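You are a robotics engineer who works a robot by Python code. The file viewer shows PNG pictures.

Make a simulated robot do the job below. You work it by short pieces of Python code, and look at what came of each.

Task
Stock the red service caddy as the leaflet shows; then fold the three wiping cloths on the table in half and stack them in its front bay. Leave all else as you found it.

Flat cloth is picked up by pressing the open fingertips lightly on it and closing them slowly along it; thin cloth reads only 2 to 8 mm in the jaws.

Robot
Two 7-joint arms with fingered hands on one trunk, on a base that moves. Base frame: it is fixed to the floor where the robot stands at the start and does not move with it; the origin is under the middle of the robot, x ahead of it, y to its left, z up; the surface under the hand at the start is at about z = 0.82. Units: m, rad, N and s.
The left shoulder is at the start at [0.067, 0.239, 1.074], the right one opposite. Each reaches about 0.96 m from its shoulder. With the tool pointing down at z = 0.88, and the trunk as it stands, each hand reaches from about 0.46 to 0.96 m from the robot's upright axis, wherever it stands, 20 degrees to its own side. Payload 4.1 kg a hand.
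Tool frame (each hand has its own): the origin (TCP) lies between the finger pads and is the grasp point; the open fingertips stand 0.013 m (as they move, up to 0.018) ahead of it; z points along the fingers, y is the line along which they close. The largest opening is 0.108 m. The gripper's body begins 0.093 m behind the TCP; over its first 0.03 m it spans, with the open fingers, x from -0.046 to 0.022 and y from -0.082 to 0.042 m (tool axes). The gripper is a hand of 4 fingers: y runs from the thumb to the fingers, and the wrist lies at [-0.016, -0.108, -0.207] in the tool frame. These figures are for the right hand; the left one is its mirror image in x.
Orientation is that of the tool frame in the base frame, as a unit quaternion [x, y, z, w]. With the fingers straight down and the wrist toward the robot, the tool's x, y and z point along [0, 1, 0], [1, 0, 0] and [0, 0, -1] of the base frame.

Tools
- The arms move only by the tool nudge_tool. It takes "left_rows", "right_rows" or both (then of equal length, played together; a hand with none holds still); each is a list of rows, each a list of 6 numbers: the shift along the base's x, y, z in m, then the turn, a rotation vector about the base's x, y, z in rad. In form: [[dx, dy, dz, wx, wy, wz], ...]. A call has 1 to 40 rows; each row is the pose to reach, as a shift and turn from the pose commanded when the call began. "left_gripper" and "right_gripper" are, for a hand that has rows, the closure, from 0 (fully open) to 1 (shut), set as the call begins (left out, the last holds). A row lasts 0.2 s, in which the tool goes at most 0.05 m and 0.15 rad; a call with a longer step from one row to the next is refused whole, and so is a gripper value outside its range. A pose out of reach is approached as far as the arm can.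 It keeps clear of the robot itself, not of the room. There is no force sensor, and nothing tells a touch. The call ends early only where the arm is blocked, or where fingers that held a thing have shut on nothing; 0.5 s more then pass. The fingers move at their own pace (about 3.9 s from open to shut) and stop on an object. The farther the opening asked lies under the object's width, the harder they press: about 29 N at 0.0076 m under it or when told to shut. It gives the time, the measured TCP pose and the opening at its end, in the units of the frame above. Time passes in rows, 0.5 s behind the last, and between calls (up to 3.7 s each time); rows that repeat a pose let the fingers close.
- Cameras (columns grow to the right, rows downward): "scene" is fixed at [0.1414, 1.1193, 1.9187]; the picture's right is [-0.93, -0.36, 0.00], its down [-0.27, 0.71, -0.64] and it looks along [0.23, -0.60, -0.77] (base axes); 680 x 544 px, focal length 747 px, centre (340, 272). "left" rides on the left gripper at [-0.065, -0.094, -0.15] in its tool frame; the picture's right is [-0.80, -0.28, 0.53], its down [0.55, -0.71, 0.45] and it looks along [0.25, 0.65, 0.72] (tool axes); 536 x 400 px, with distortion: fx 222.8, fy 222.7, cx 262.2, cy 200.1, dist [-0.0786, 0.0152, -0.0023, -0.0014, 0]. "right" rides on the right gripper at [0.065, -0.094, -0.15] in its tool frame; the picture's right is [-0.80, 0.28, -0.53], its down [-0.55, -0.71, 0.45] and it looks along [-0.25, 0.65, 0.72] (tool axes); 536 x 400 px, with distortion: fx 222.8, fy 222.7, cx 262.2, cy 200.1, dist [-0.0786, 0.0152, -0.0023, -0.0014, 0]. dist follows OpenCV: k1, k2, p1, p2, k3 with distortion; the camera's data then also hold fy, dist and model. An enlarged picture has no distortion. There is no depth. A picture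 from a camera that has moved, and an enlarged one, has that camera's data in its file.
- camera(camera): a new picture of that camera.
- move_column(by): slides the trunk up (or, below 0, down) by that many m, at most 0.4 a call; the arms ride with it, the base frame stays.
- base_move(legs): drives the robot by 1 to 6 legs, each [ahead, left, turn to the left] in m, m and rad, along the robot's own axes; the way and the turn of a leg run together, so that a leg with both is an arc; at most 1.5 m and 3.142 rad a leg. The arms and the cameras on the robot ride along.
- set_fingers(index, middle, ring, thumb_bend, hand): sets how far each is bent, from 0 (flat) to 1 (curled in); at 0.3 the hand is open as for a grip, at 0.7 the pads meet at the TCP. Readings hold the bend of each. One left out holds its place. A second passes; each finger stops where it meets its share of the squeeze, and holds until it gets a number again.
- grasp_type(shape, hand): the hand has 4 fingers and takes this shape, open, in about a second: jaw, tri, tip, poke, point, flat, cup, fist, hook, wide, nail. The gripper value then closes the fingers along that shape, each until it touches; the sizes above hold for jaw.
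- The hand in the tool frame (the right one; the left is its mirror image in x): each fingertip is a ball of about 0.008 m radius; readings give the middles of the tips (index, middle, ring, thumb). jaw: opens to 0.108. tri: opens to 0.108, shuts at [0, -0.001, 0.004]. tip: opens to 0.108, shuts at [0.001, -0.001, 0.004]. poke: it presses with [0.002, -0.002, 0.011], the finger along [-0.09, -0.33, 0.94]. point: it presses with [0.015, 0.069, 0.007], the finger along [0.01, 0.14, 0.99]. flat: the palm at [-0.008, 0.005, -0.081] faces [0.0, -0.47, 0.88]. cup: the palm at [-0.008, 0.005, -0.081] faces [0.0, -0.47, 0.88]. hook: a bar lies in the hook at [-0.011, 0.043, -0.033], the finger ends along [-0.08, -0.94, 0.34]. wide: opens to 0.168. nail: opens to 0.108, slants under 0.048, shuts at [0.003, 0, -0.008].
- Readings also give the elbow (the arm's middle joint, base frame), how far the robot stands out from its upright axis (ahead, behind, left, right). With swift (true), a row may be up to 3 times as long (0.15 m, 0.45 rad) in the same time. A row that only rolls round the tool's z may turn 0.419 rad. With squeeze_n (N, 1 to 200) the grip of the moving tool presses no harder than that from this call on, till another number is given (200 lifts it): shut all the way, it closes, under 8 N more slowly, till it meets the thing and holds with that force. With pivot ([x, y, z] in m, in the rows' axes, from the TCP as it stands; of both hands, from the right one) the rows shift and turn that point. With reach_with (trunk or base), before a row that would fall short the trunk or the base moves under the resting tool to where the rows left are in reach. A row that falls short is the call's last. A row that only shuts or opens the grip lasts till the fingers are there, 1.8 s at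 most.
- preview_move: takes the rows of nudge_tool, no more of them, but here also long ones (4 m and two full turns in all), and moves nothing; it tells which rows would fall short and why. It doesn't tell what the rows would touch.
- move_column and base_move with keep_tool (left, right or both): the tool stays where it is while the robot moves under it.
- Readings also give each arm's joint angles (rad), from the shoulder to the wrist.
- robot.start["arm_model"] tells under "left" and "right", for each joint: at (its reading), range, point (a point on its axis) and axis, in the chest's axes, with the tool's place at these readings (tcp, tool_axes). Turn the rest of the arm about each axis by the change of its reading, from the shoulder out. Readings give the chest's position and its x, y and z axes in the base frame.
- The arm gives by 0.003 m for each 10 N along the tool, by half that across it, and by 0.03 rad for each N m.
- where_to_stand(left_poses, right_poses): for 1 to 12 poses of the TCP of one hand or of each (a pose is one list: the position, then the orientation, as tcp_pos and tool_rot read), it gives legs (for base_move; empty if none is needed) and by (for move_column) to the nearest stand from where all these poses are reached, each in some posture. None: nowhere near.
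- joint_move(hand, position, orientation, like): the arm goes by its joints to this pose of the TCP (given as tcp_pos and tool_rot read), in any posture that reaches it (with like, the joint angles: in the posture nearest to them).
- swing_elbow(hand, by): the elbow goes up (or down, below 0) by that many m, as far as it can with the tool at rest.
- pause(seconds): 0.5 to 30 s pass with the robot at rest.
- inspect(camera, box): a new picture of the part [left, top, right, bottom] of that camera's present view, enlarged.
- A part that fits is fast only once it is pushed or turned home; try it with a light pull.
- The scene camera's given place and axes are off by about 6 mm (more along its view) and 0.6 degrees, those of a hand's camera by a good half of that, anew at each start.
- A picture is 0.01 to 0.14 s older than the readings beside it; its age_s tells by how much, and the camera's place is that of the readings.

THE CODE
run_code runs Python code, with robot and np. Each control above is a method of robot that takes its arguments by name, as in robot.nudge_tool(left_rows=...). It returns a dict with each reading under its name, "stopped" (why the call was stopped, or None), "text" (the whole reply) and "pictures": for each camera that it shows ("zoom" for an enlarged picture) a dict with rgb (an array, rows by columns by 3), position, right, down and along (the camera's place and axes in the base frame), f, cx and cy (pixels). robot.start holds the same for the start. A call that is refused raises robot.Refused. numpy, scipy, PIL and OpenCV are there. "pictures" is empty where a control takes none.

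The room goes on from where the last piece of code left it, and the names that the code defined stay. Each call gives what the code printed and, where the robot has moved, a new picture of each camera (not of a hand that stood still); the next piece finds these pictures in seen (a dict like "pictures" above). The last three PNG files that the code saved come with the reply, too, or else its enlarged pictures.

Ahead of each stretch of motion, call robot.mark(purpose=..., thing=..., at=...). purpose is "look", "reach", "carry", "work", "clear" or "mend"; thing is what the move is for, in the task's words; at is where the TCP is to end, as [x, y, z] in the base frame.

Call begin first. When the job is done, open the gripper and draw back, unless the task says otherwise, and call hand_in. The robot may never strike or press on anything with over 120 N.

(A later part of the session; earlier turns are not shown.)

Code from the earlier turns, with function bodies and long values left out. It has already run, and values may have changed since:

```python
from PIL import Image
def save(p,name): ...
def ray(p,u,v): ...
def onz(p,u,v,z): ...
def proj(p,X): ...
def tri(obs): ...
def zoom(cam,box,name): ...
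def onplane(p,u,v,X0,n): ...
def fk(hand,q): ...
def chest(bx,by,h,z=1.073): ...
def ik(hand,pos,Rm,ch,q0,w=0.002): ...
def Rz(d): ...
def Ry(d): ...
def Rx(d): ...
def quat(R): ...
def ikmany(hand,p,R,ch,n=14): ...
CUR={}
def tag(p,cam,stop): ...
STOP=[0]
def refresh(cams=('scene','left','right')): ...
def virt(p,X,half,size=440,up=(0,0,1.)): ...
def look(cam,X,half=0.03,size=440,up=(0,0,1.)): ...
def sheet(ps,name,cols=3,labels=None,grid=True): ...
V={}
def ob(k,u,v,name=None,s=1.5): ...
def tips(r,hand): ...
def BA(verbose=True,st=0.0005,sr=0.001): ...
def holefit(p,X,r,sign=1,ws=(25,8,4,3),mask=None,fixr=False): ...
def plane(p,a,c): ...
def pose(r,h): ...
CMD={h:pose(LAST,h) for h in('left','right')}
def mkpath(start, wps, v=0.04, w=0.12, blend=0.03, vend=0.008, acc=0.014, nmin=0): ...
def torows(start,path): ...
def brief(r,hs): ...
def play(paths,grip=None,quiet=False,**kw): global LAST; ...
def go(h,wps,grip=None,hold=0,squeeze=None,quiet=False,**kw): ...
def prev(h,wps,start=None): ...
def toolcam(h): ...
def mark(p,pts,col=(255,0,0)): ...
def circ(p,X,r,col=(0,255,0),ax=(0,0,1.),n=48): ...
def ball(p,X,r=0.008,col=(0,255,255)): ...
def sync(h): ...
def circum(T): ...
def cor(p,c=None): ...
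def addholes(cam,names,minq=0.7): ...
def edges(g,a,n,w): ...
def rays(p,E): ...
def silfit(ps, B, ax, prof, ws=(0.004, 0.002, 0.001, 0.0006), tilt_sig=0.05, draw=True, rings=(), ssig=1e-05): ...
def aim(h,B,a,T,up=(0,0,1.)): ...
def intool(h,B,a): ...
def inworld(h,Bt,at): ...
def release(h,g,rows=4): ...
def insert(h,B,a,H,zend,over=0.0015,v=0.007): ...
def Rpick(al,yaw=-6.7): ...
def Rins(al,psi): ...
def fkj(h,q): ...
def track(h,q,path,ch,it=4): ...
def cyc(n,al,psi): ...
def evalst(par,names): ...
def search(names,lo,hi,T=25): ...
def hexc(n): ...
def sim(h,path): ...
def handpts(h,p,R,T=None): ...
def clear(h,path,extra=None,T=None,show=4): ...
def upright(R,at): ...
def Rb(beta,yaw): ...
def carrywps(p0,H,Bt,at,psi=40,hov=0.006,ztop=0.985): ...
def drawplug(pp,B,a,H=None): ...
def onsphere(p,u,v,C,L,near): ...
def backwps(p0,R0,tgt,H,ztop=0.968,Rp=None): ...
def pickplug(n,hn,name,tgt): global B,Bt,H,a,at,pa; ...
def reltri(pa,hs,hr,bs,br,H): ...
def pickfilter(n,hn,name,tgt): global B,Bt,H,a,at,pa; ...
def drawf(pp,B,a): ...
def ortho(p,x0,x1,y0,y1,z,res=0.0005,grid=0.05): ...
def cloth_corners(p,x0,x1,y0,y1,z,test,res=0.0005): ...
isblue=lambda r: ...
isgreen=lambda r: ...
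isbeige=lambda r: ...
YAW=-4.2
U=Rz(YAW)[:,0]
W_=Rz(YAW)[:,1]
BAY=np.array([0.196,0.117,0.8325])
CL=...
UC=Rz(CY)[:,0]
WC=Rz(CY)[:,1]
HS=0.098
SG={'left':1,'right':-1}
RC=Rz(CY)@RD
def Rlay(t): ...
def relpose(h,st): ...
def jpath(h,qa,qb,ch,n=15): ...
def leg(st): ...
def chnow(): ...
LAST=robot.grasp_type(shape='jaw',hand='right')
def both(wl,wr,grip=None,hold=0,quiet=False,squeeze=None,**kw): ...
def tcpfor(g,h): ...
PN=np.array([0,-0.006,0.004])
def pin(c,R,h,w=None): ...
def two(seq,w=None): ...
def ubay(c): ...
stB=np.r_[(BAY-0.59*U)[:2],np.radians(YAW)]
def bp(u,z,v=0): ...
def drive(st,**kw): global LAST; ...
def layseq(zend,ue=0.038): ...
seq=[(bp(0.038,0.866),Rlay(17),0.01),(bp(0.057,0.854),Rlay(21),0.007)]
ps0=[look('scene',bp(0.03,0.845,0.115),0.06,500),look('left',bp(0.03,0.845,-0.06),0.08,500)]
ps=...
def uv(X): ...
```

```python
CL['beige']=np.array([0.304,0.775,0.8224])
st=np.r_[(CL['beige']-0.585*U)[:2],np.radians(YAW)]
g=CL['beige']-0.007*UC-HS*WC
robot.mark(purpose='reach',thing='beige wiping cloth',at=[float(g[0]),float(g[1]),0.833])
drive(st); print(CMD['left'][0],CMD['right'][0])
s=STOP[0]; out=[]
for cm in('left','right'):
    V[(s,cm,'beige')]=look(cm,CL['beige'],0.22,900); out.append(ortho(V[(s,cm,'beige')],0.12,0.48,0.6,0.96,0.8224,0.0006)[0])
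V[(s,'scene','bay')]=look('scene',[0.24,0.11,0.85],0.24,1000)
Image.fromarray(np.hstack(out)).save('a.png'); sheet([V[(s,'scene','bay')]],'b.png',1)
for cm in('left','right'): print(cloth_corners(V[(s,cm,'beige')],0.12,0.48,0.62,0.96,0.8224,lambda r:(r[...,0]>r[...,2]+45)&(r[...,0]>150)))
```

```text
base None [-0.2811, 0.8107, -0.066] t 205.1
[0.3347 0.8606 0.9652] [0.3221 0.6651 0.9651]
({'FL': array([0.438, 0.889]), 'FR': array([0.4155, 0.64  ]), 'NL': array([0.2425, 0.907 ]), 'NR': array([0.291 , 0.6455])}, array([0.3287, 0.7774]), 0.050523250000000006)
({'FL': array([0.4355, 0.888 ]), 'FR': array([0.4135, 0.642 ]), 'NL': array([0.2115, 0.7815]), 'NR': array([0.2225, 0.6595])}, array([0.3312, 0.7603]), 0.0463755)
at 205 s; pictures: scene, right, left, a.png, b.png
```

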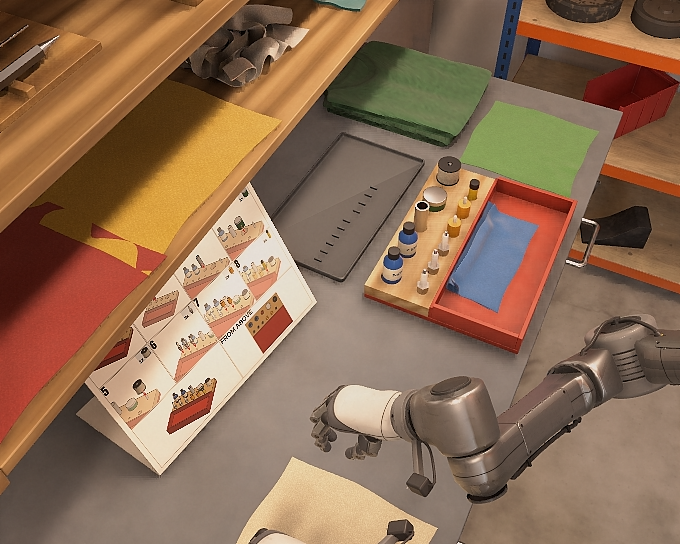

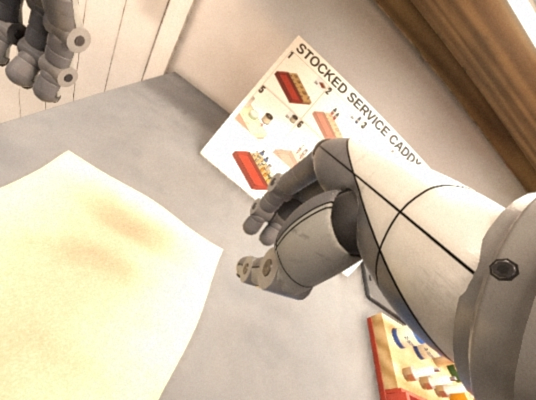

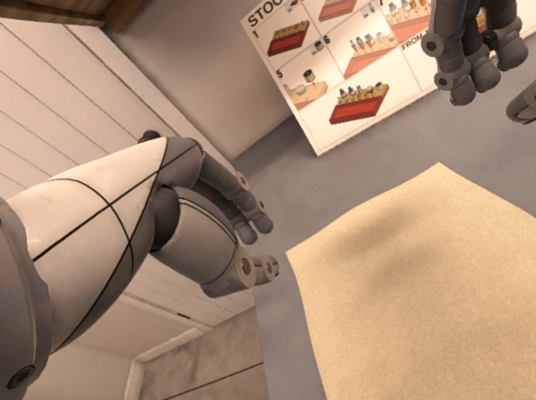

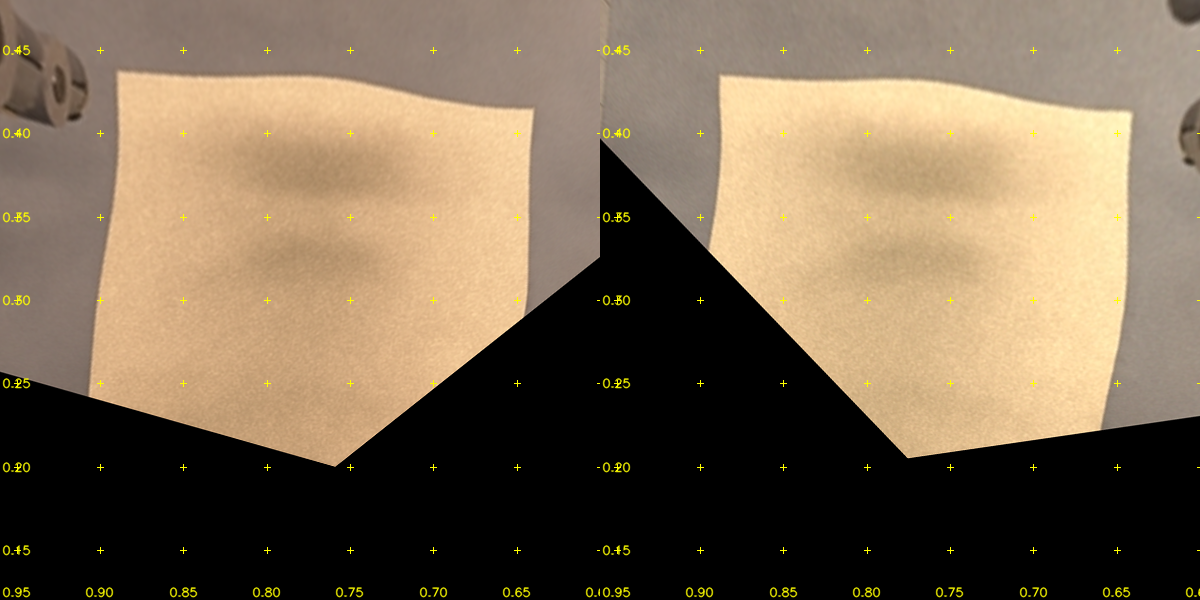

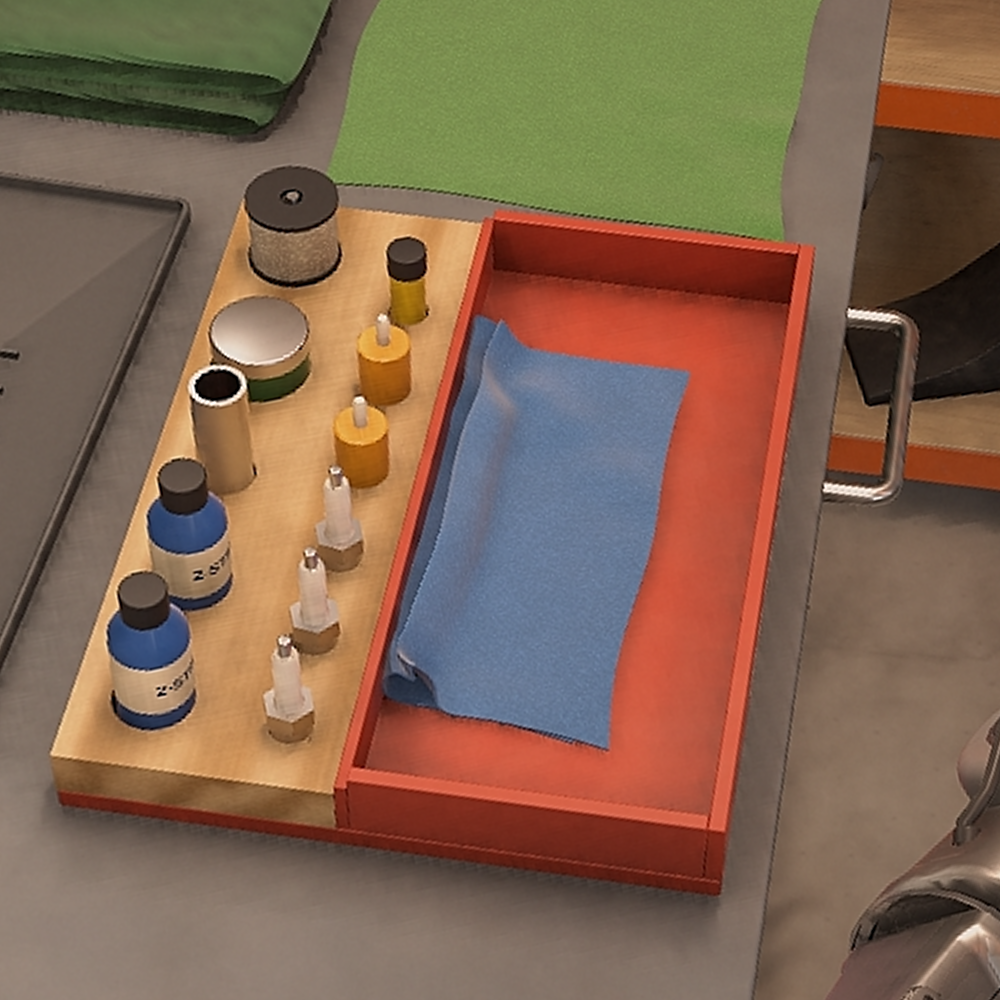

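```python
V['bay_before']=V[(s,'scene','bay')]
robot.mark(purpose='mend',thing='blue wiping cloth (fold bunched against the back wall)',at=[float(x) for x in bp(0.02,0.8465,-0.085)])
drive(stB)
RB0=Rlay(0)
def at2(u,z,R=None,vm=None,hs=0.085): return [(bp(u,z,SG[h]*hs),RB0 if R is None else R)+(() if vm is None else (vm,)) for h in('left','right')]
def seq2(items): return [[it[0] for it in items],[it[1] for it in items]]
it=[at2(0.018,0.90),at2(0.018,0.858,vm=0.015),at2(0.018,0.8465,vm=0.005)]
for h,w in zip(('left','right'),seq2(it)): clear(h,mkpath(CMD[h],w)[-1:])
both(*seq2(it),blend=0.01); refresh(); print(toolcam('left')[0],toolcam('right')[0])
ps=[look('scene',bp(0.02,0.84,0.11),0.07,600),look('right',bp(0.01,0.84,-0.11),0.07,600),look('left',bp(0.01,0.84,0.11),0.07,600)]; sheet(ps,'a.png',3)
```

```text
base None [-0.3876, 0.1567, -0.064] t 208.9
 clearance [('caddy', (-0.009, 0, 8)), ('table', (0.013, 0, 7)), ('p2', (0.037, 0, 13)), ('p3', (0.043, 0, 9)), ('p1', (0.051, 0, 17)), ('f1', (0.074, 0, 9))]
 clearance [('caddy', (-0.009, 0, 12)), ('table', (0.013, 0, 11)), ('f2', (0.031, 0, 9)), ('yel', (0.033, 0, 17)), ('f2n', (0.04, 0, 9)), ('f1', (0.064, 0, 9))]
t 211.2 stopped: None
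left tcp [0.2193 0.1991 0.8471] err mm [-0.9 -1.4  0.6] rot err [-0. -3. -2.] w 0.0205 bend [0.63, 0.63, 0.63, 0.62] 
  tips [[-0.0081, 0.0167, 0.0043], [0.0096, 0.0171, 0.0041], [0.0273, 0.0166, -0.0003], [0.0008, -0.0176, 0.0031]] 
  q [0.422, 0.339, -0.853, 1.747, 0.0, -1.37, 1.004] elb [-0.111, 0.473, 0.996]
right tcp [0.207  0.03   0.8471] err mm [-0.7 -0.9  0.6] rot err [ 4.  1. -5.] w 0.0178 bend [0.63, 0.63, 0.63, 0.64] 
  tips [[0.009, 0.0172, 0.0044], [-0.0104, 0.0176, 0.0047], [-0.0264, 0.0166, -0.0002], [-0.0015, -0.0176, 0.0024]] 
  q [0.457, 0.419, -0.92, 1.775, 0.045, -1.368, 1.105] elb [-0.144, -0.214, 1.011]
[0.2193 0.1993 0.8472] [0.2072 0.0301 0.8471]
at 211 s; pictures: scene, right, left, a.png
```

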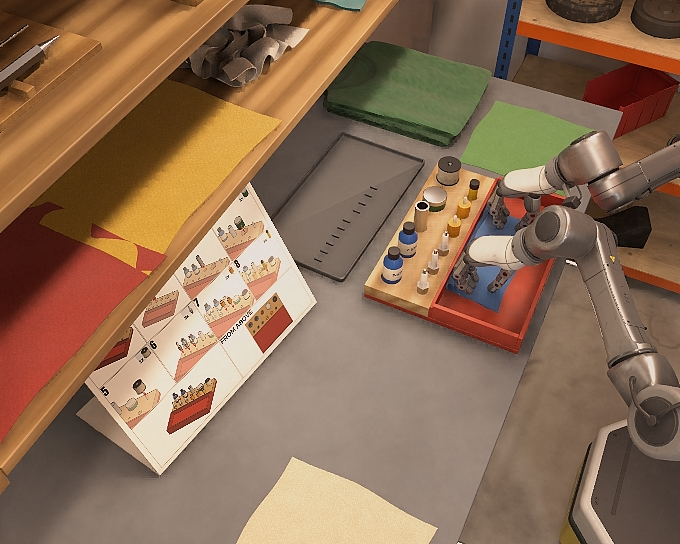

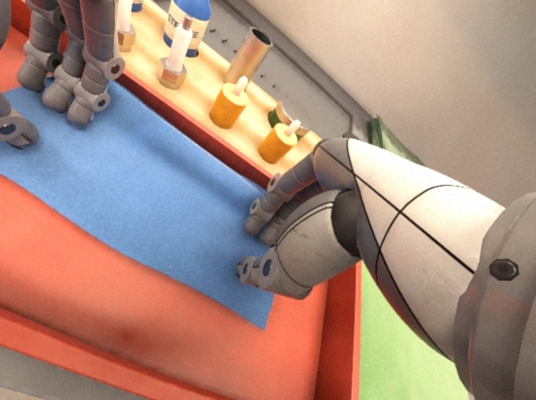

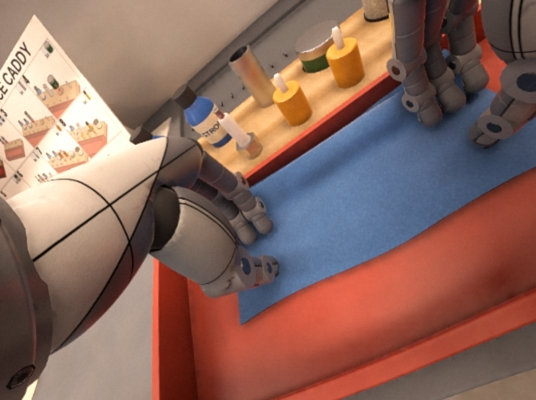

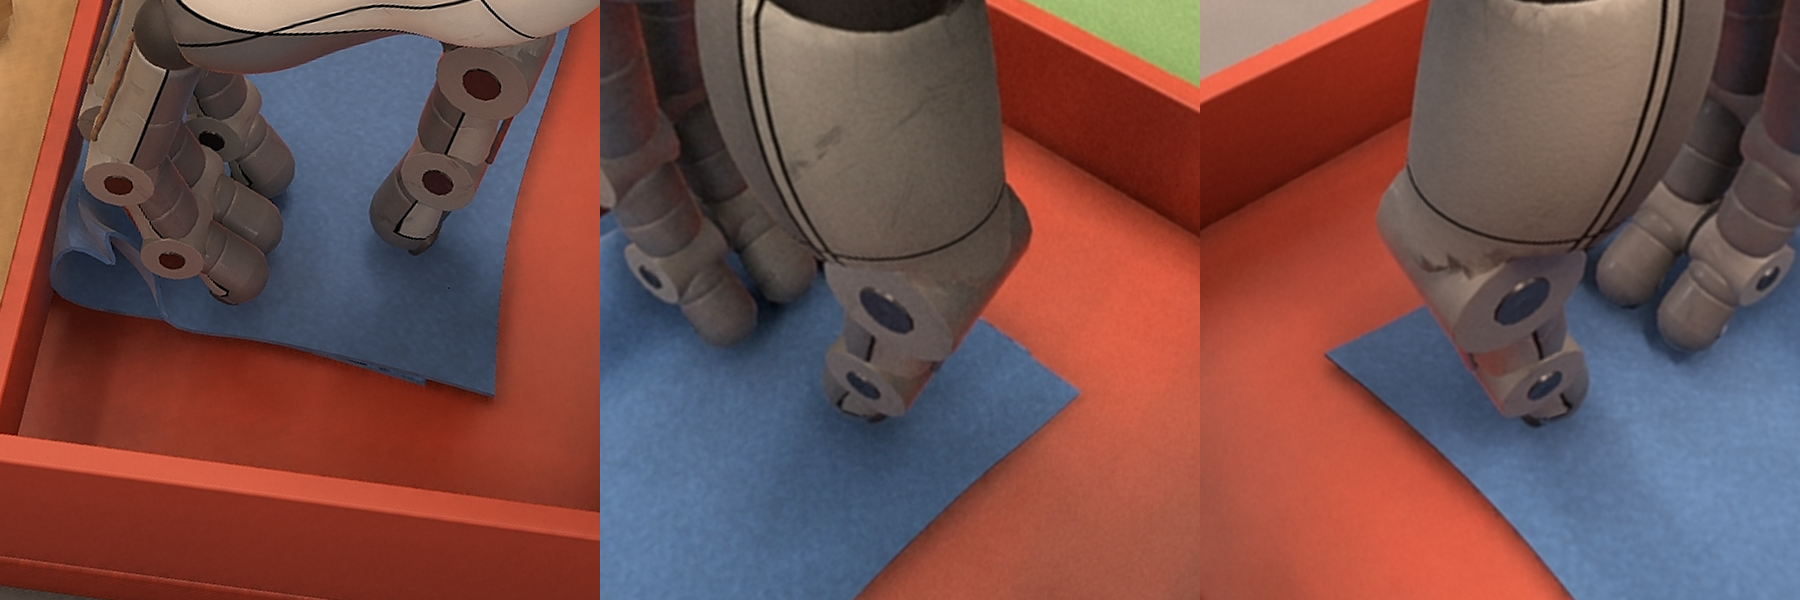

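```python
pl=[(CMD['left'][0]+d,CMD['left'][1]) for d in [np.array([0,0,-0.0015])]*2+[-k*0.003*U+[0,0,-0.0015] for k in(1,2,3,4)]]
pr=[(CMD['right'][0]+d,CMD['right'][1]) for d in [np.array([0,0,-0.0015])]*2+[-k*0.003*U+[0,0,-0.0015] for k in(1,2,3,4)]]
play({'left':pl,'right':pr}); refresh()
ps=[look('scene',bp(0.02,0.84,0.11),0.07,600),look('right',bp(0.01,0.84,-0.11),0.07,600),look('left',bp(0.01,0.84,0.11),0.07,600)]; sheet(ps,'a.png',3)
```

```text
t: 212.2
left_tcp_pos: [0.2177, 0.1993, 0.8463]
left_tool_rot: [0.733, 0.68, 0.001, 0.001]
left_width: 0.0184
left_shape: jaw
left_bend: [0.63, 0.64, 0.63, 0.63]
left_fingertips: [[-0.0074, 0.0165, 0.0051], [0.0096, 0.0171, 0.0041], [0.0263, 0.0183, -0.0003], [0.0006, -0.0173, 0.003]]
left_joint angles: [0.419, 0.339, -0.855, 1.749, -0.003, -1.368, 1.005]
left_elbow: [-0.113, 0.474, 0.996]
right_tcp_pos: [0.2049, 0.0306, 0.8464]
right_tool_rot: [0.734, 0.679, 0.001, -0.001]
right_width: 0.0179
right_shape: jaw
right_bend: [0.63, 0.63, 0.63, 0.63]
right_fingertips: [[0.009, 0.0172, 0.0044], [-0.01, 0.0168, 0.0041], [-0.0264, 0.0166, -0.0002], [-0.0006, -0.0161, 0.0025]]
right_joint angles: [0.452, 0.417, -0.922, 1.778, 0.04, -1.37, 1.107]
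right_elbow: [-0.146, -0.214, 1.01]
left joints allow a turn about the tool's z of: [4.189, -0.349]
right joints allow a turn about the tool's z of: [0.349, -4.189]
trunk travel left (down, up): [-0.83, 0.11]
robot x, y, heading: [-0.3875, 0.1568, -0.064]
stands out: [0.66, 0.29, 0.41, 0.43]
chest position: [-0.3825, 0.1588, 1.3229]
chest axes: [[0.998, -0.0628, -0.0032], [0.0629, 0.998, 0.0001], [0.0032, -0.0003, 1.0]]
stopped in row 3 (left hand): the held thing left the tool; the commanded pose is now the measured one
t 212.2 stopped: stopped in row 3 (left hand): the held thing left the tool; the commanded pose is now the measured one
left tcp [0.2177 0.1993 0.8463] err mm [ 9.5 -2.   1.3] rot err [-0. -3. -2.] w 0.0184 bend [0.63, 0.64, 0.63, 0.63] 
  tips [[-0.0074, 0.0165, 0.0051], [0.0096, 0.0171, 0.0041], [0.0263, 0.0183, -0.0003], [0.0006, -0.0173, 0.003]] 
  q [0.419, 0.339, -0.855, 1.749, -0.003, -1.368, 1.005] elb [-0.113, 0.474, 0.996]
right tcp [0.2049 0.0306 0.8464] err mm [ 9.1 -1.2  1.4] rot err [ 3. -0. -5.] w 0.0179 bend [0.63, 0.63, 0.63, 0.63] 
  tips [[0.009, 0.0172, 0.0044], [-0.01, 0.0168, 0.0041], [-0.0264, 0.0166, -0.0002], [-0.0006, -0.0161, 0.0025]] 
  q [0.452, 0.417, -0.922, 1.778, 0.04, -1.37, 1.107] elb [-0.146, -0.214, 1.01]
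at 212 s; pictures: scene, a.png
```

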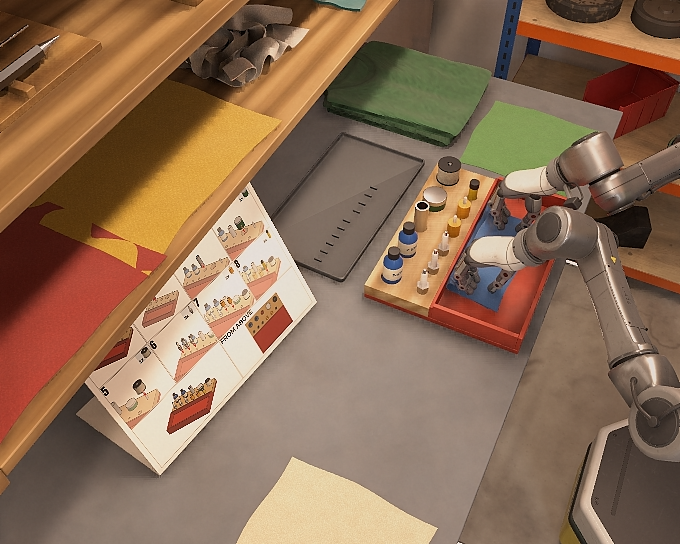

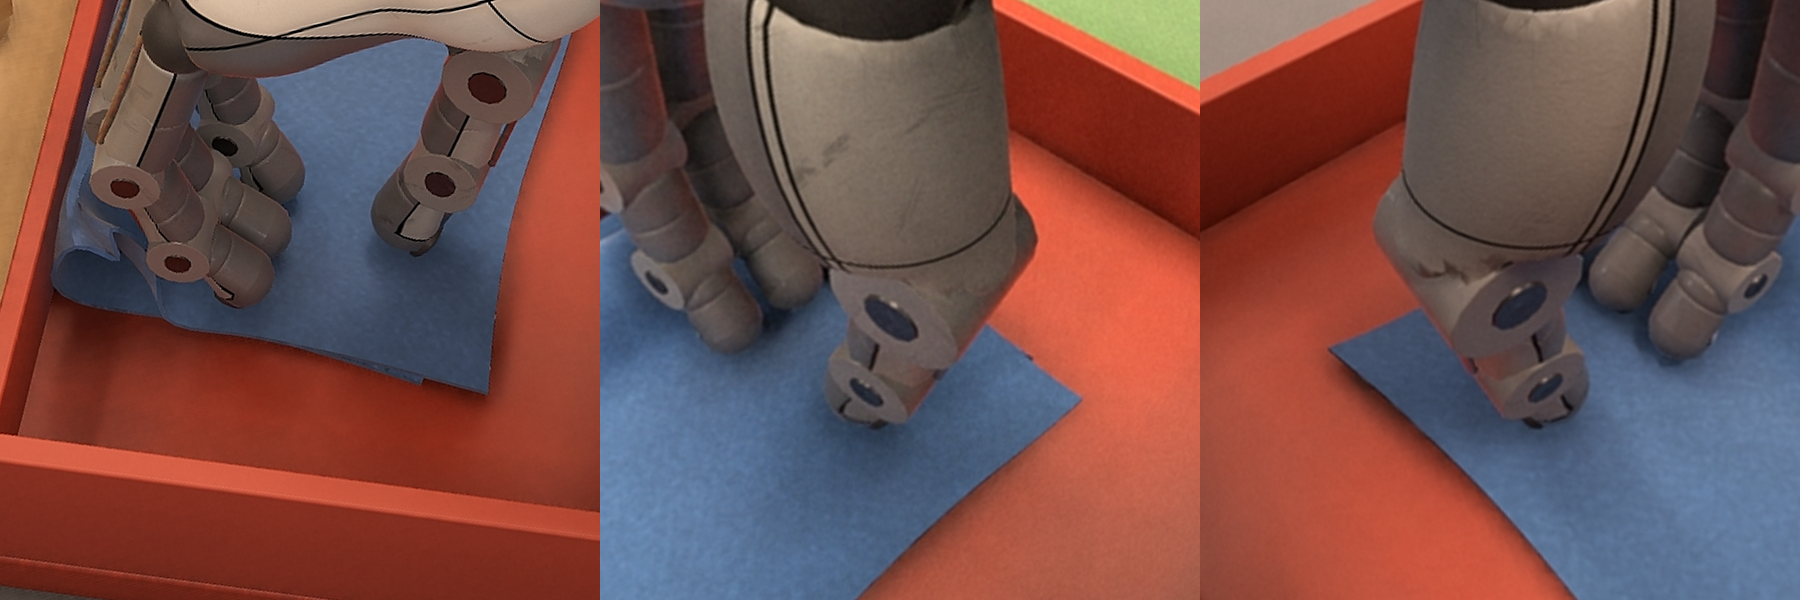

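```python
CMD['left']=toolcam('left'); CMD['right']=toolcam('right')
def slide(dz,du,step=0.003,pre=1):
    n=int(np.ceil(abs(du)/step)); ds=[np.array([0,0,dz])]*pre+[du*k/n*U+[0,0,dz] for k in range(1,n+1)]
    return play({h:[(CMD[h][0]+d,CMD[h][1]) for d in ds] for h in('left','right')})
slide(-0.0018,-0.012); refresh()
ps=[look('scene',bp(0.02,0.84,0.11),0.07,600),look('right',bp(0.01,0.84,-0.11),0.07,600),look('left',bp(0.01,0.84,0.11),0.07,600)]; sheet(ps,'a.png',3)
```

```text
t 213.7 stopped: None
left tcp [0.2063 0.2004 0.8463] err mm [ 0.7 -0.1  1.8] rot err [0. 1. 1.] w 0.0176 bend [0.63, 0.63, 0.63, 0.63] 
  tips [[-0.0087, 0.0162, 0.0037], [0.0089, 0.0162, 0.0045], [0.0263, 0.0183, -0.0003], [0.0005, -0.0183, 0.0025]] 
  q [0.396, 0.342, -0.86, 1.78, -0.021, -1.382, 1.009] elb [-0.121, 0.477, 0.992]
right tcp [0.1933 0.0315 0.8461] err mm [0.2 0.  1.6] rot err [-1.  0. -1.] w 0.0186 bend [0.63, 0.63, 0.63, 0.63] 
  tips [[0.009, 0.0172, 0.0044], [-0.01, 0.0168, 0.0041], [-0.0264, 0.0166, -0.0002], [0.0, -0.0173, 0.0033]] 
  q [0.431, 0.419, -0.927, 1.808, 0.021, -1.384, 1.11] elb [-0.153, -0.215, 1.006]
at 214 s; pictures: scene, right, left, a.png
```

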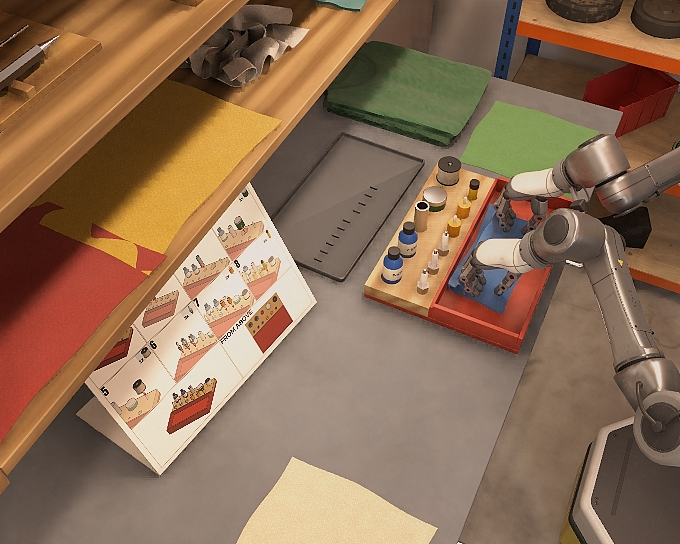

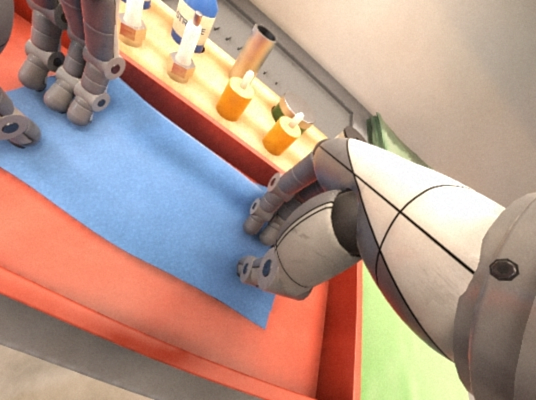

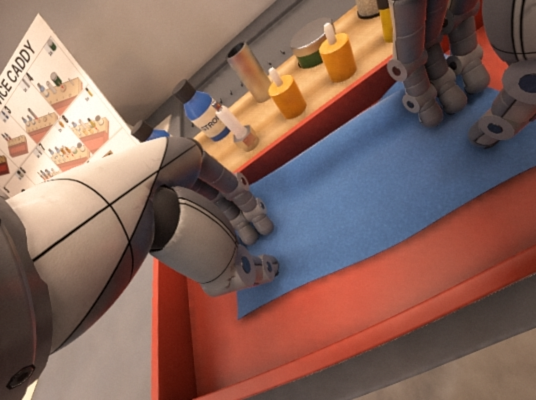

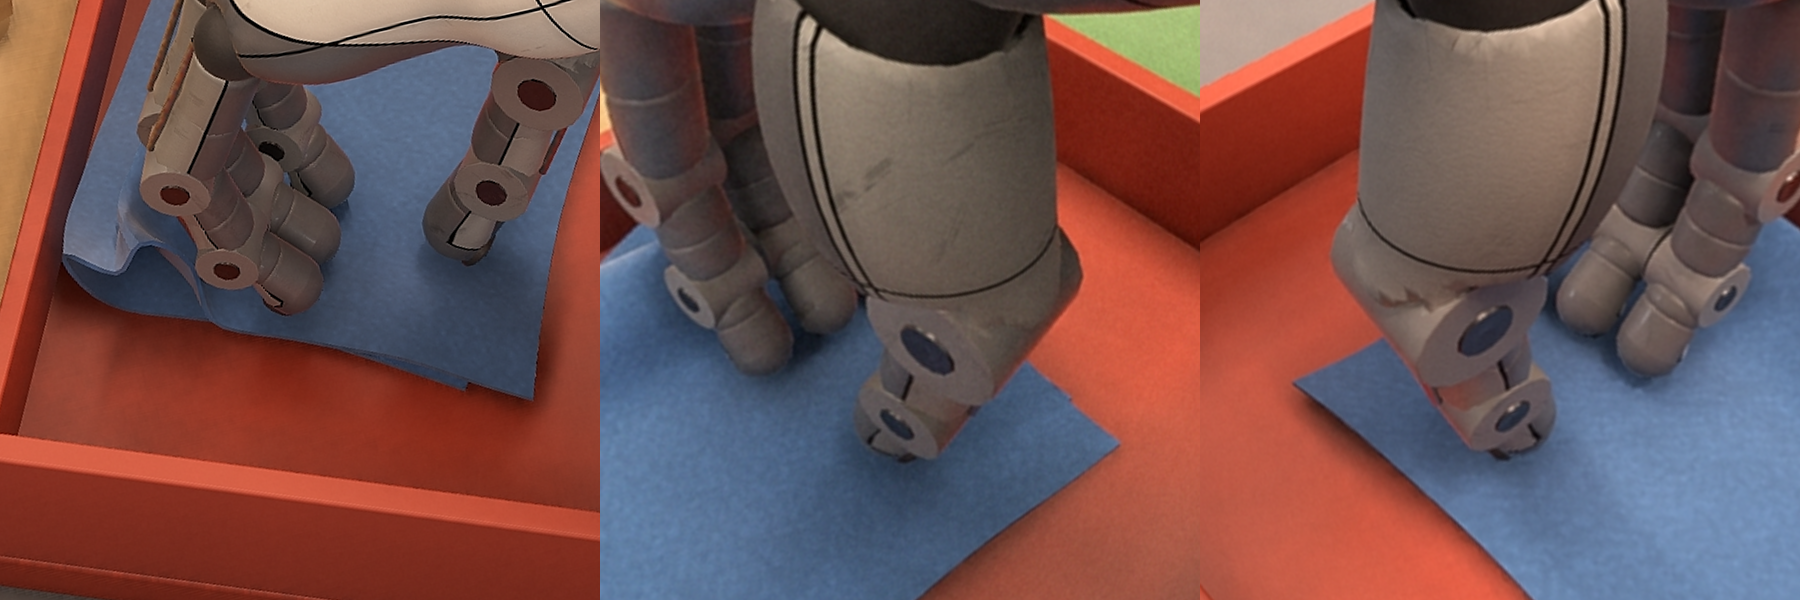

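```python
slide(0,-0.018,pre=0); refresh()
ps=[look('scene',bp(0.01,0.84,0.11),0.075,600)]
robot.mark(purpose='clear',thing='blue wiping cloth',at=[float(x) for x in bp(-0.01,0.95,-0.098)])
both(*seq2([at2(-0.013,0.875,vm=0.015),at2(-0.01,0.95,R=Rlay(6),vm=0.03,hs=HS)]),blend=0.012,grip=0.74); refresh()
ps+=[look('scene',bp(0.01,0.84,0.11),0.075,600),look('left',bp(0.0,0.84,0),0.16,600)]; sheet(ps,'a.png',3)
for cm in('left','right'):
    cs,ce,ar=cloth_corners(CUR[cm],0.1,0.285,-0.07,0.31,0.837,isblue); print(cm,{k:uv(np.r_[v,0.837])[:2] for k,v in cs.items()},ar)
```

```text
t 215.5 stopped: None
left tcp [0.1881 0.2012 0.846 ] err mm [ 0.4 -0.6  1.5] rot err [0. 1. 1.] w 0.02 bend [0.64, 0.63, 0.63, 0.62] 
  tips [[-0.0093, 0.0159, 0.0044], [0.0089, 0.0162, 0.0045], [0.0263, 0.0183, -0.0003], [0.0001, -0.0183, 0.003]] 
  q [0.361, 0.346, -0.871, 1.827, -0.045, -1.405, 1.014] elb [-0.134, 0.48, 0.987]
right tcp [0.175  0.033  0.8458] err mm [-0.1  0.2  1.3] rot err [ 0.  2. -1.] w 0.0213 bend [0.63, 0.64, 0.63, 0.62] 
  tips [[0.009, 0.0172, 0.0044], [-0.0107, 0.0177, 0.0024], [-0.0264, 0.0166, -0.0002], [0.0, -0.0173, 0.0033]] 
  q [0.398, 0.424, -0.934, 1.855, -0.003, -1.407, 1.117] elb [-0.166, -0.218, 1.001]
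t 217.4 stopped: None
left tcp [0.1933 0.2153 0.9502] err mm [ 0.1 -0.2  0.2] rot err [-0.  1. -0.] w 0.0272 bend [0.59, 0.59, 0.59, 0.6] 
  tips [[-0.0087, 0.0217, 0.0052], [0.0092, 0.0221, 0.0031], [0.0267, 0.0223, -0.0005], [0.001, -0.0229, 0.003]] 
  q [0.421, 0.391, -0.813, 2.065, -0.038, -1.592, 0.979] elb [-0.11, 0.494, 1.003]
right tcp [0.1788 0.0201 0.9504] err mm [-0.   0.1  0.4] rot err [-2. -3.  1.] w 0.0258 bend [0.6, 0.6, 0.6, 0.61] 
  tips [[0.0083, 0.0202, 0.004], [-0.0094, 0.0226, 0.0034], [-0.0277, 0.0223, 0.0004], [-0.0015, -0.0213, 0.0029]] 
  q [0.457, 0.478, -0.88, 2.091, -0.002, -1.59, 1.089] elb [-0.145, -0.236, 1.02]
left {'FL': array([0.0593, 0.1146]), 'FR': array([ 0.0608, -0.1319]), 'NL': array([-0.0578,  0.1246]), 'NR': array([-0.0418, -0.1204])} 0.027328
right {'FL': array([0.0491, 0.1234]), 'FR': array([ 0.0595, -0.127 ]), 'NL': array([-0.0547,  0.0827]), 'NR': array([-0.0645, -0.119 ])} 0.02631775
at 217 s; pictures: scene, right, left, a.png
```

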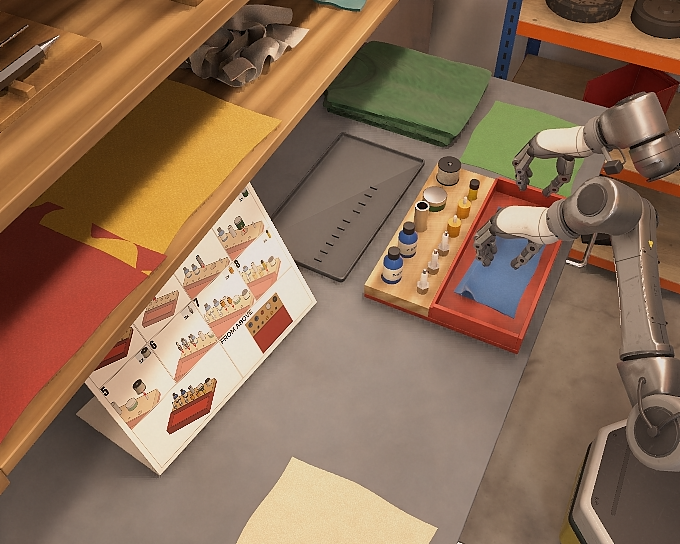

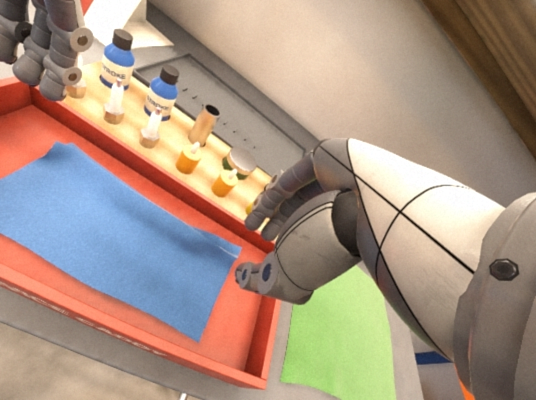

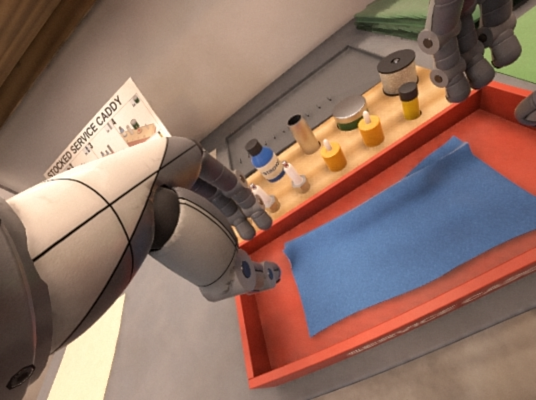

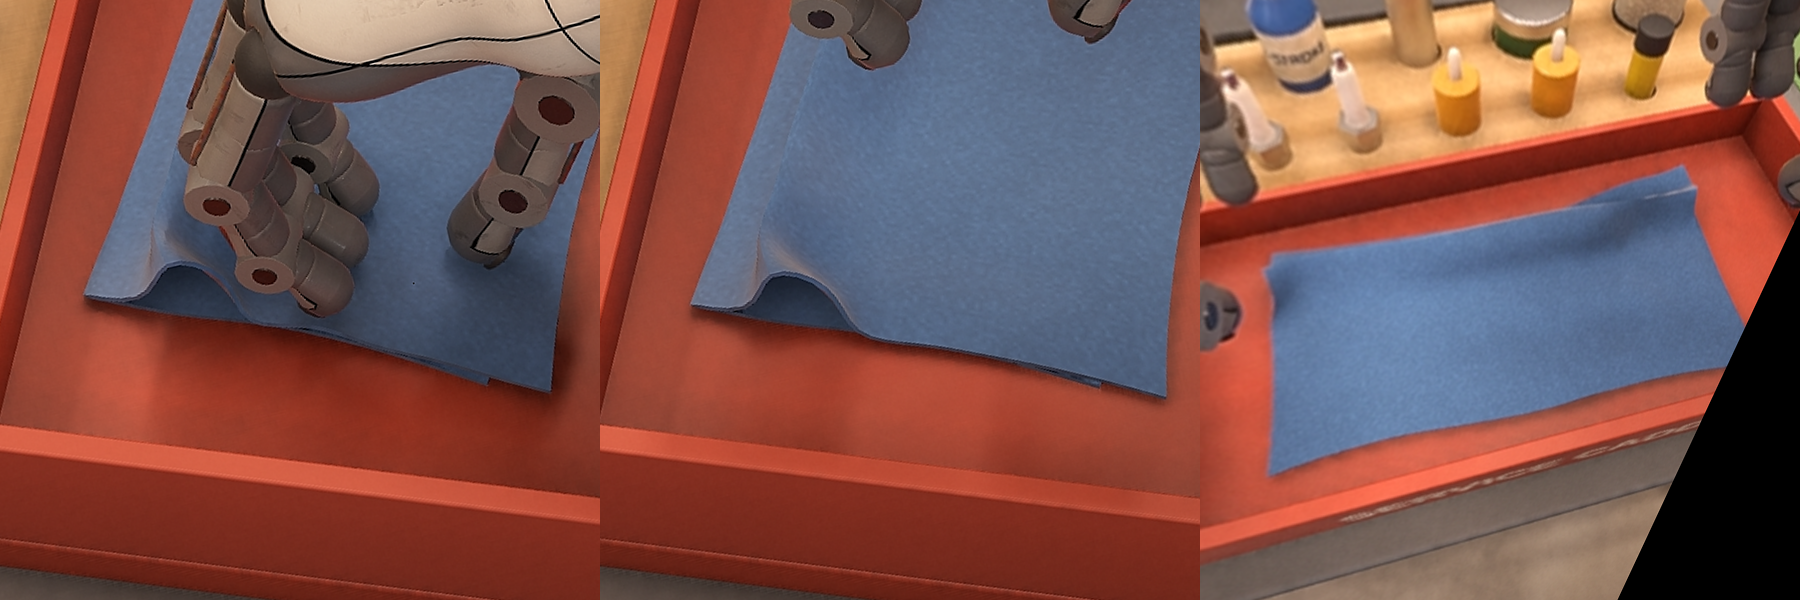

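```python
CL['green']=np.array([0.2279,-0.2571,0.8224])
gc=CL['green']-0.007*UC; gL=gc+HS*WC; gR=gc-HS*WC
for off in(0.07,0.11):
    st=np.r_[(CL['green']-0.57*U+off*W_)[:2],np.radians(YAW)]; ch1=chest(*st,1.323); print(st)
    for h,g in(('left',gL),('right',gR)):
        pth=mkpath(relpose(h,st),[(g+[0,0,0.11],RC),(g+[0,0,0.009],RC),(g+[0,0,0.12],RC),(g-0.1*U+[0,0,0.175],Rlay(10))],blend=0.001)
        Q,E,PP=track(h,LAST[h+'_joint angles'],pth,ch1); print(h,Q.min(0).round(2),Q.max(0).round(2),E.max().round(4),'elbow y',PP[:,3,1].min().round(2),PP[:,3,1].max().round(2)); clear(h,pth)
zoom('right',[380,280,536,400],'a')
rc=cor(CUR['right']); sc=cor(CUR['scene'])
o2,n2=plane(sc,(503,78),(511,12))
for uv_ in[(417,359),(445,357)]: print(onplane(rc,*uv_,o2,n2))
```

```text
[-0.3354 -0.1455 -0.0733]
left [ 0.39  0.25 -1.06  1.74 -0.31 -1.89  0.98] [ 0.49  0.36 -0.82  2.28  0.   -1.42  1.07] 0.0 elbow y 0.13 0.18
 clearance [('table', (0.006, 4, 7)), ('caddy', (0.035, 4, 16)), ('yel', (0.075, 0, 15)), ('spool', (0.083, 0, 15)), ('f2', (0.126, 0, 15)), ('f2n', (0.129, 0, 15))]
right [ 0.25  0.5  -0.88  1.92 -0.12 -1.7   1.03] [ 0.45  0.66 -0.77  2.49  0.18 -1.32  1.08] 0.0053 elbow y -0.61 -0.55
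 clearance [('table', (0.007, 4, 7)), ('caddy', (0.212, 4, 6)), ('spool', (0.246, 0, 8)), ('shelf', (0.269, 0, 4)), ('yel', (0.275, 0, 7)), ('tin', (0.326, 0, 8))]
[-0.3325 -0.1056 -0.0733]
left [ 0.43  0.17 -1.1   1.67 -0.33 -1.91  0.99] [ 0.53  0.36 -0.82  2.2  -0.03 -1.43  1.11] 0.0 elbow y 0.13 0.22
 clearance [('table', (0.005, 5, 7)), ('caddy', (0.035, 5, 16)), ('yel', (0.051, 0, 15)), ('spool', (0.076, 0, 11)), ('f2n', (0.093, 0, 15)), ('f2', (0.094, 0, 15))]
right [ 0.17  0.5  -0.86  1.93 -0.06 -1.61  1.  ] [ 0.45  0.75 -0.72  2.49  0.23 -1.26  1.08] 0.0177 elbow y -0.6 -0.51
 clearance [('table', (0.006, 5, 7)), ('caddy', (0.179, 0, 7)), ('spool', (0.21, 0, 8)), ('yel', (0.237, 0, 7)), ('shelf', (0.268, 0, 4)), ('tin', (0.29, 0, 7))]
[ 0.5906 -2.263  -0.0188]
[ 0.6403 -2.5017  0.1207]
at 217 s; pictures: a.png
```

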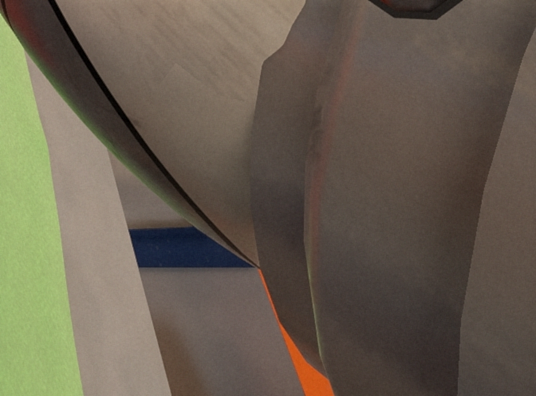

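```python
refresh()
Image.fromarray(CUR['scene']['rgb']).resize((1360,1088),Image.BICUBIC).save('a.png')
sheet([CUR['left'],CUR['right']],'b.png',2)
```

```text
at 217 s; pictures: a.png, b.png
```

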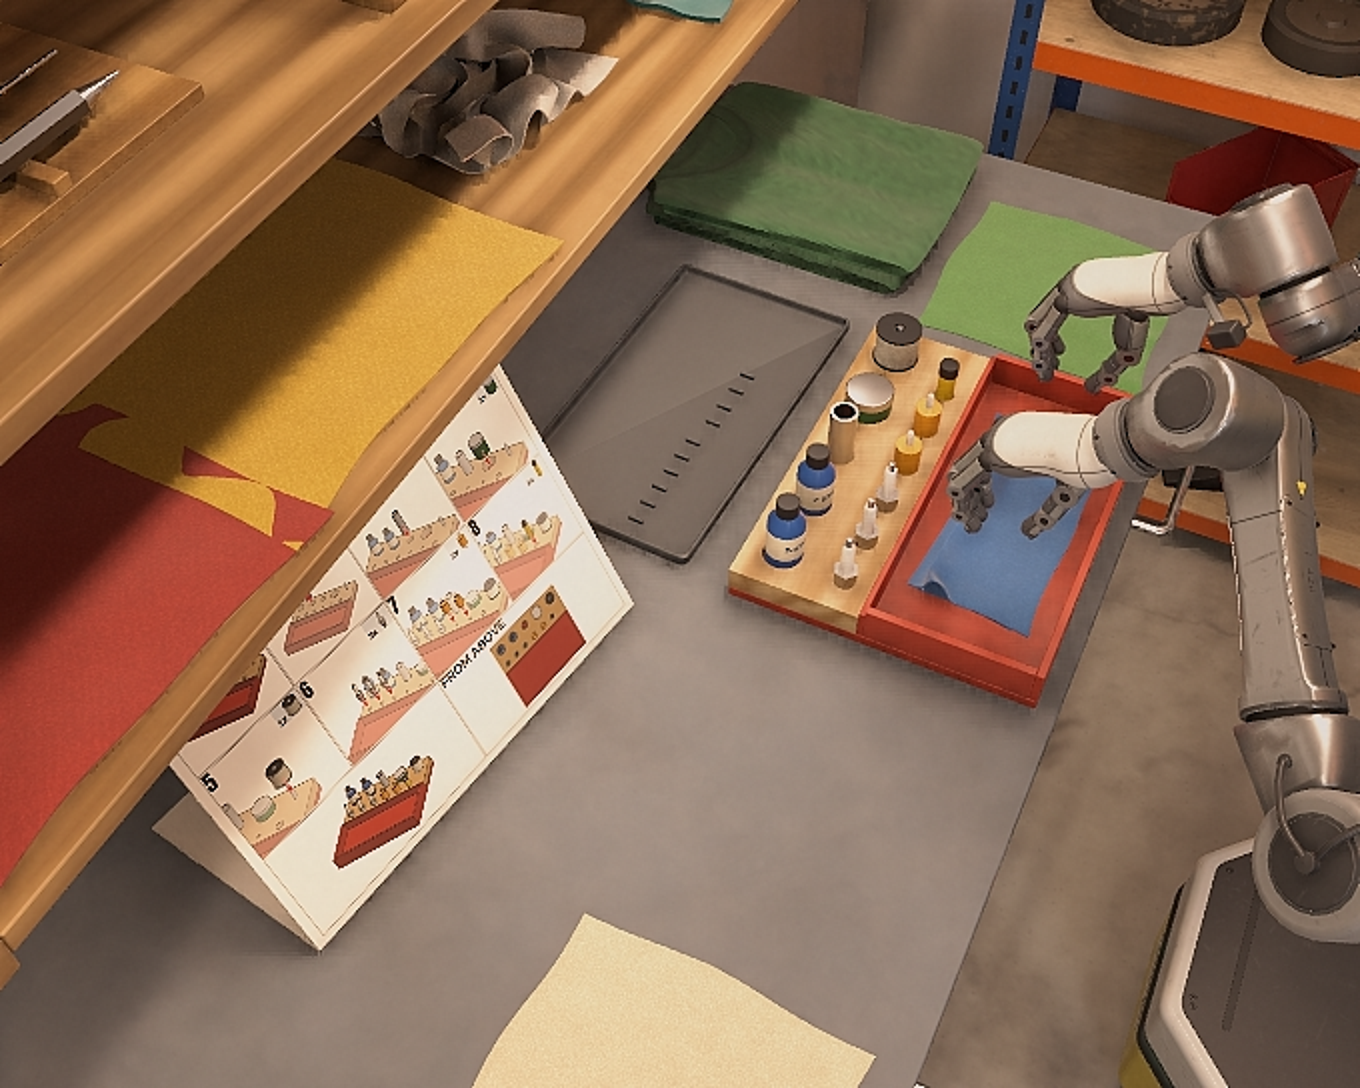

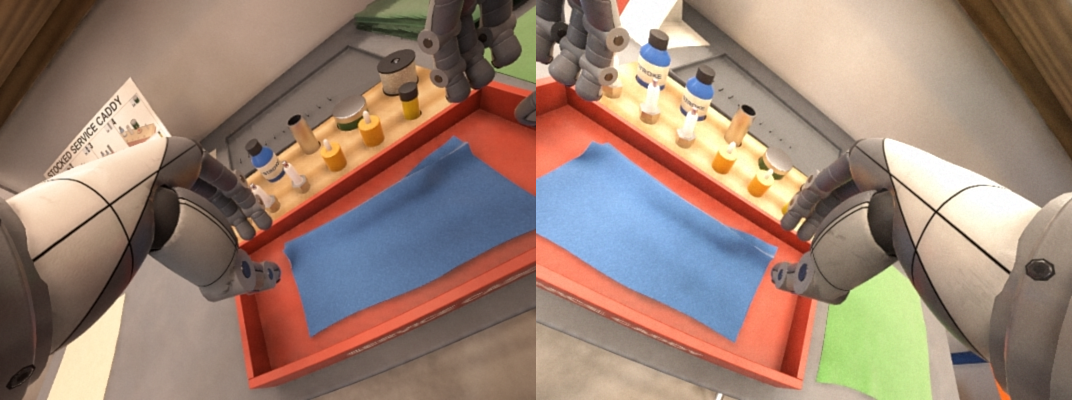

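```python
CMD['left']=toolcam('left'); CMD['right']=toolcam('right')
print(PN, SG)
cg=CL['green']-0.007*UC
stG=np.r_[(CL['green']-0.60*U+0.12*W_)[:2],np.radians(YAW)]
print(stG, leg(stG))
ch=chest(stG[0],stG[1],stG[2],1.323)
for h in('left','right'):
    s0=relpose(h,stG)
    seq=[(cg+[0,0,0.10]+0.01*W_,RC),(cg+[0,0,0.022],RC),(cg+[0,0,0.0088],RC),(cg+[0,0,0.06],RC),(np.r_[(cg-0.03*U)[:2],1.0],Rlay(10))]
    w=[pin(s[0],s[1],h,WC) for s in seq]
    path=mkpath(s0,w)
    Q,E,PP=track(h,LAST[h+'_joint angles'],path,ch)
    print(h,'start',s0[0].round(3),'err',E.max().round(4),'elbow y',PP[:,3,1].min().round(3),PP[:,3,1].max().round(3),'q range',Q.min(0).round(2),Q.max(0).round(2))
    clear(h,path)
c=cloth_corners(CUR['right'],0.05,0.42,-0.45,-0.08,0.8224,isgreen); print(c)
c=cloth_corners(CUR['scene'],0.05,0.42,-0.45,-0.08,0.8224,isgreen); print(c)
```

```text
[ 0.    -0.006  0.004] {'left': 1, 'right': -1}
[-0.3617 -0.0935 -0.0733] [0.042907939850639634, -0.24792085493638327, -0.009303828583761845]
left start [ 0.22 -0.04  0.95] err 0.0 elbow y 0.137 0.228 q range [ 0.44  0.15 -0.95  1.57 -0.17 -1.75  0.98] [ 0.58  0.37 -0.82  2.02  0.   -1.4   1.09]
 clearance [('table', (0.012, 5, 7)), ('caddy', (0.036, 5, 16)), ('yel', (0.058, 0, 15)), ('spool', (0.085, 5, 17)), ('f2', (0.093, 0, 15)), ('f2n', (0.093, 0, 15))]
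right start [ 0.203 -0.235  0.95 ] err 0.0 elbow y -0.582 -0.497 q range [ 0.33  0.5  -0.86  1.85  0.03 -1.56  0.98] [ 0.45  0.74 -0.68  2.28  0.23 -1.23  1.08]
 clearance [('table', (0.013, 5, 7)), ('caddy', (0.168, 0, 7)), ('spool', (0.21, 0, 8)), ('yel', (0.23, 0, 7)), ('shelf', (0.274, 11, 4)), ('f2', (0.284, 0, 7))]
({'FL': array([ 0.21, -0.13]), 'FR': array([ 0.313 , -0.3815]), 'NL': array([ 0.1105, -0.117 ]), 'NR': array([ 0.123, -0.366])}, array([ 0.2116, -0.2664]), 0.047059)
({'FL': array([ 0.359 , -0.1485]), 'FR': array([ 0.3365, -0.3875]), 'NL': array([ 0.2325, -0.1345]), 'NR': array([ 0.1445, -0.3695])}, array([ 0.2833, -0.2743]), 0.032021)
at 217 s; pictures: none, as the robot has not moved
```

```python
gR=cg-HS*WC
robot.mark(purpose='reach',thing='green wiping cloth',at=[float(gR[0]),float(gR[1]),0.833])
drive(stG)
wl,wr=[[pin(s[0],s[1],h,WC)+tuple(s[2:]) for s in [(cg+[0,0,0.095]+0.015*W_,RC),(cg+[0,0,0.022],RC,0.025)]] for h in('left','right')]
for h,w in(('left',wl),('right',wr)): clear(h,mkpath(CMD[h],w))
both(wl,wr,grip=0.72)
refresh()
a,_=ortho(CUR['left'],0.05,0.42,-0.45,-0.06,0.8224,0.0006); b,_=ortho(CUR['right'],0.05,0.42,-0.45,-0.06,0.8224,0.0006); c,_=ortho(CUR['scene'],0.05,0.42,-0.45,-0.06,0.8224,0.0006)
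sheet([a,b,c],'a.png',3)
```

```text
base None [-0.3611, -0.0914, -0.069] t 219.7
 clearance [('table', (0.014, 7, 7)), ('caddy', (0.035, 6, 15)), ('yel', (0.056, 0, 15)), ('spool', (0.083, 5, 17)), ('f2n', (0.089, 0, 15)), ('f2', (0.09, 0, 15))]
 clearance [('table', (0.015, 7, 7)), ('caddy', (0.164, 0, 7)), ('spool', (0.207, 0, 8)), ('yel', (0.226, 0, 7)), ('f2', (0.28, 0, 7)), ('tin', (0.283, 0, 8))]
t 221.7 stopped: None
left tcp [ 0.2353 -0.1589  0.8486] err mm [-0.7  0.5  0.2] rot err [ 0.  0. -4.] w 0.0286 bend [0.59, 0.59, 0.59, 0.6] 
  tips [[-0.0096, 0.0224, 0.0058], [0.0097, 0.0239, 0.0035], [0.0284, 0.0234, 0.0003], [0.0019, -0.0235, 0.0028]] 
  q [0.548, 0.183, -0.998, 1.602, -0.03, -1.421, 1.143] elb [-0.049, 0.153, 1.006]
right tcp [ 0.2177 -0.3541  0.849 ] err mm [-0.2  0.5  0.6] rot err [-3.  0. -2.] w 0.0282 bend [0.59, 0.59, 0.59, 0.6] 
  tips [[0.0088, 0.0221, 0.0049], [-0.0097, 0.0237, 0.0037], [-0.0287, 0.0239, -0.0003], [-0.0007, -0.0227, 0.0034]] 
  q [0.325, 0.646, -0.763, 1.885, 0.157, -1.243, 0.986] elb [-0.176, -0.546, 1.03]
at 222 s; pictures: scene, right, left, a.png
```

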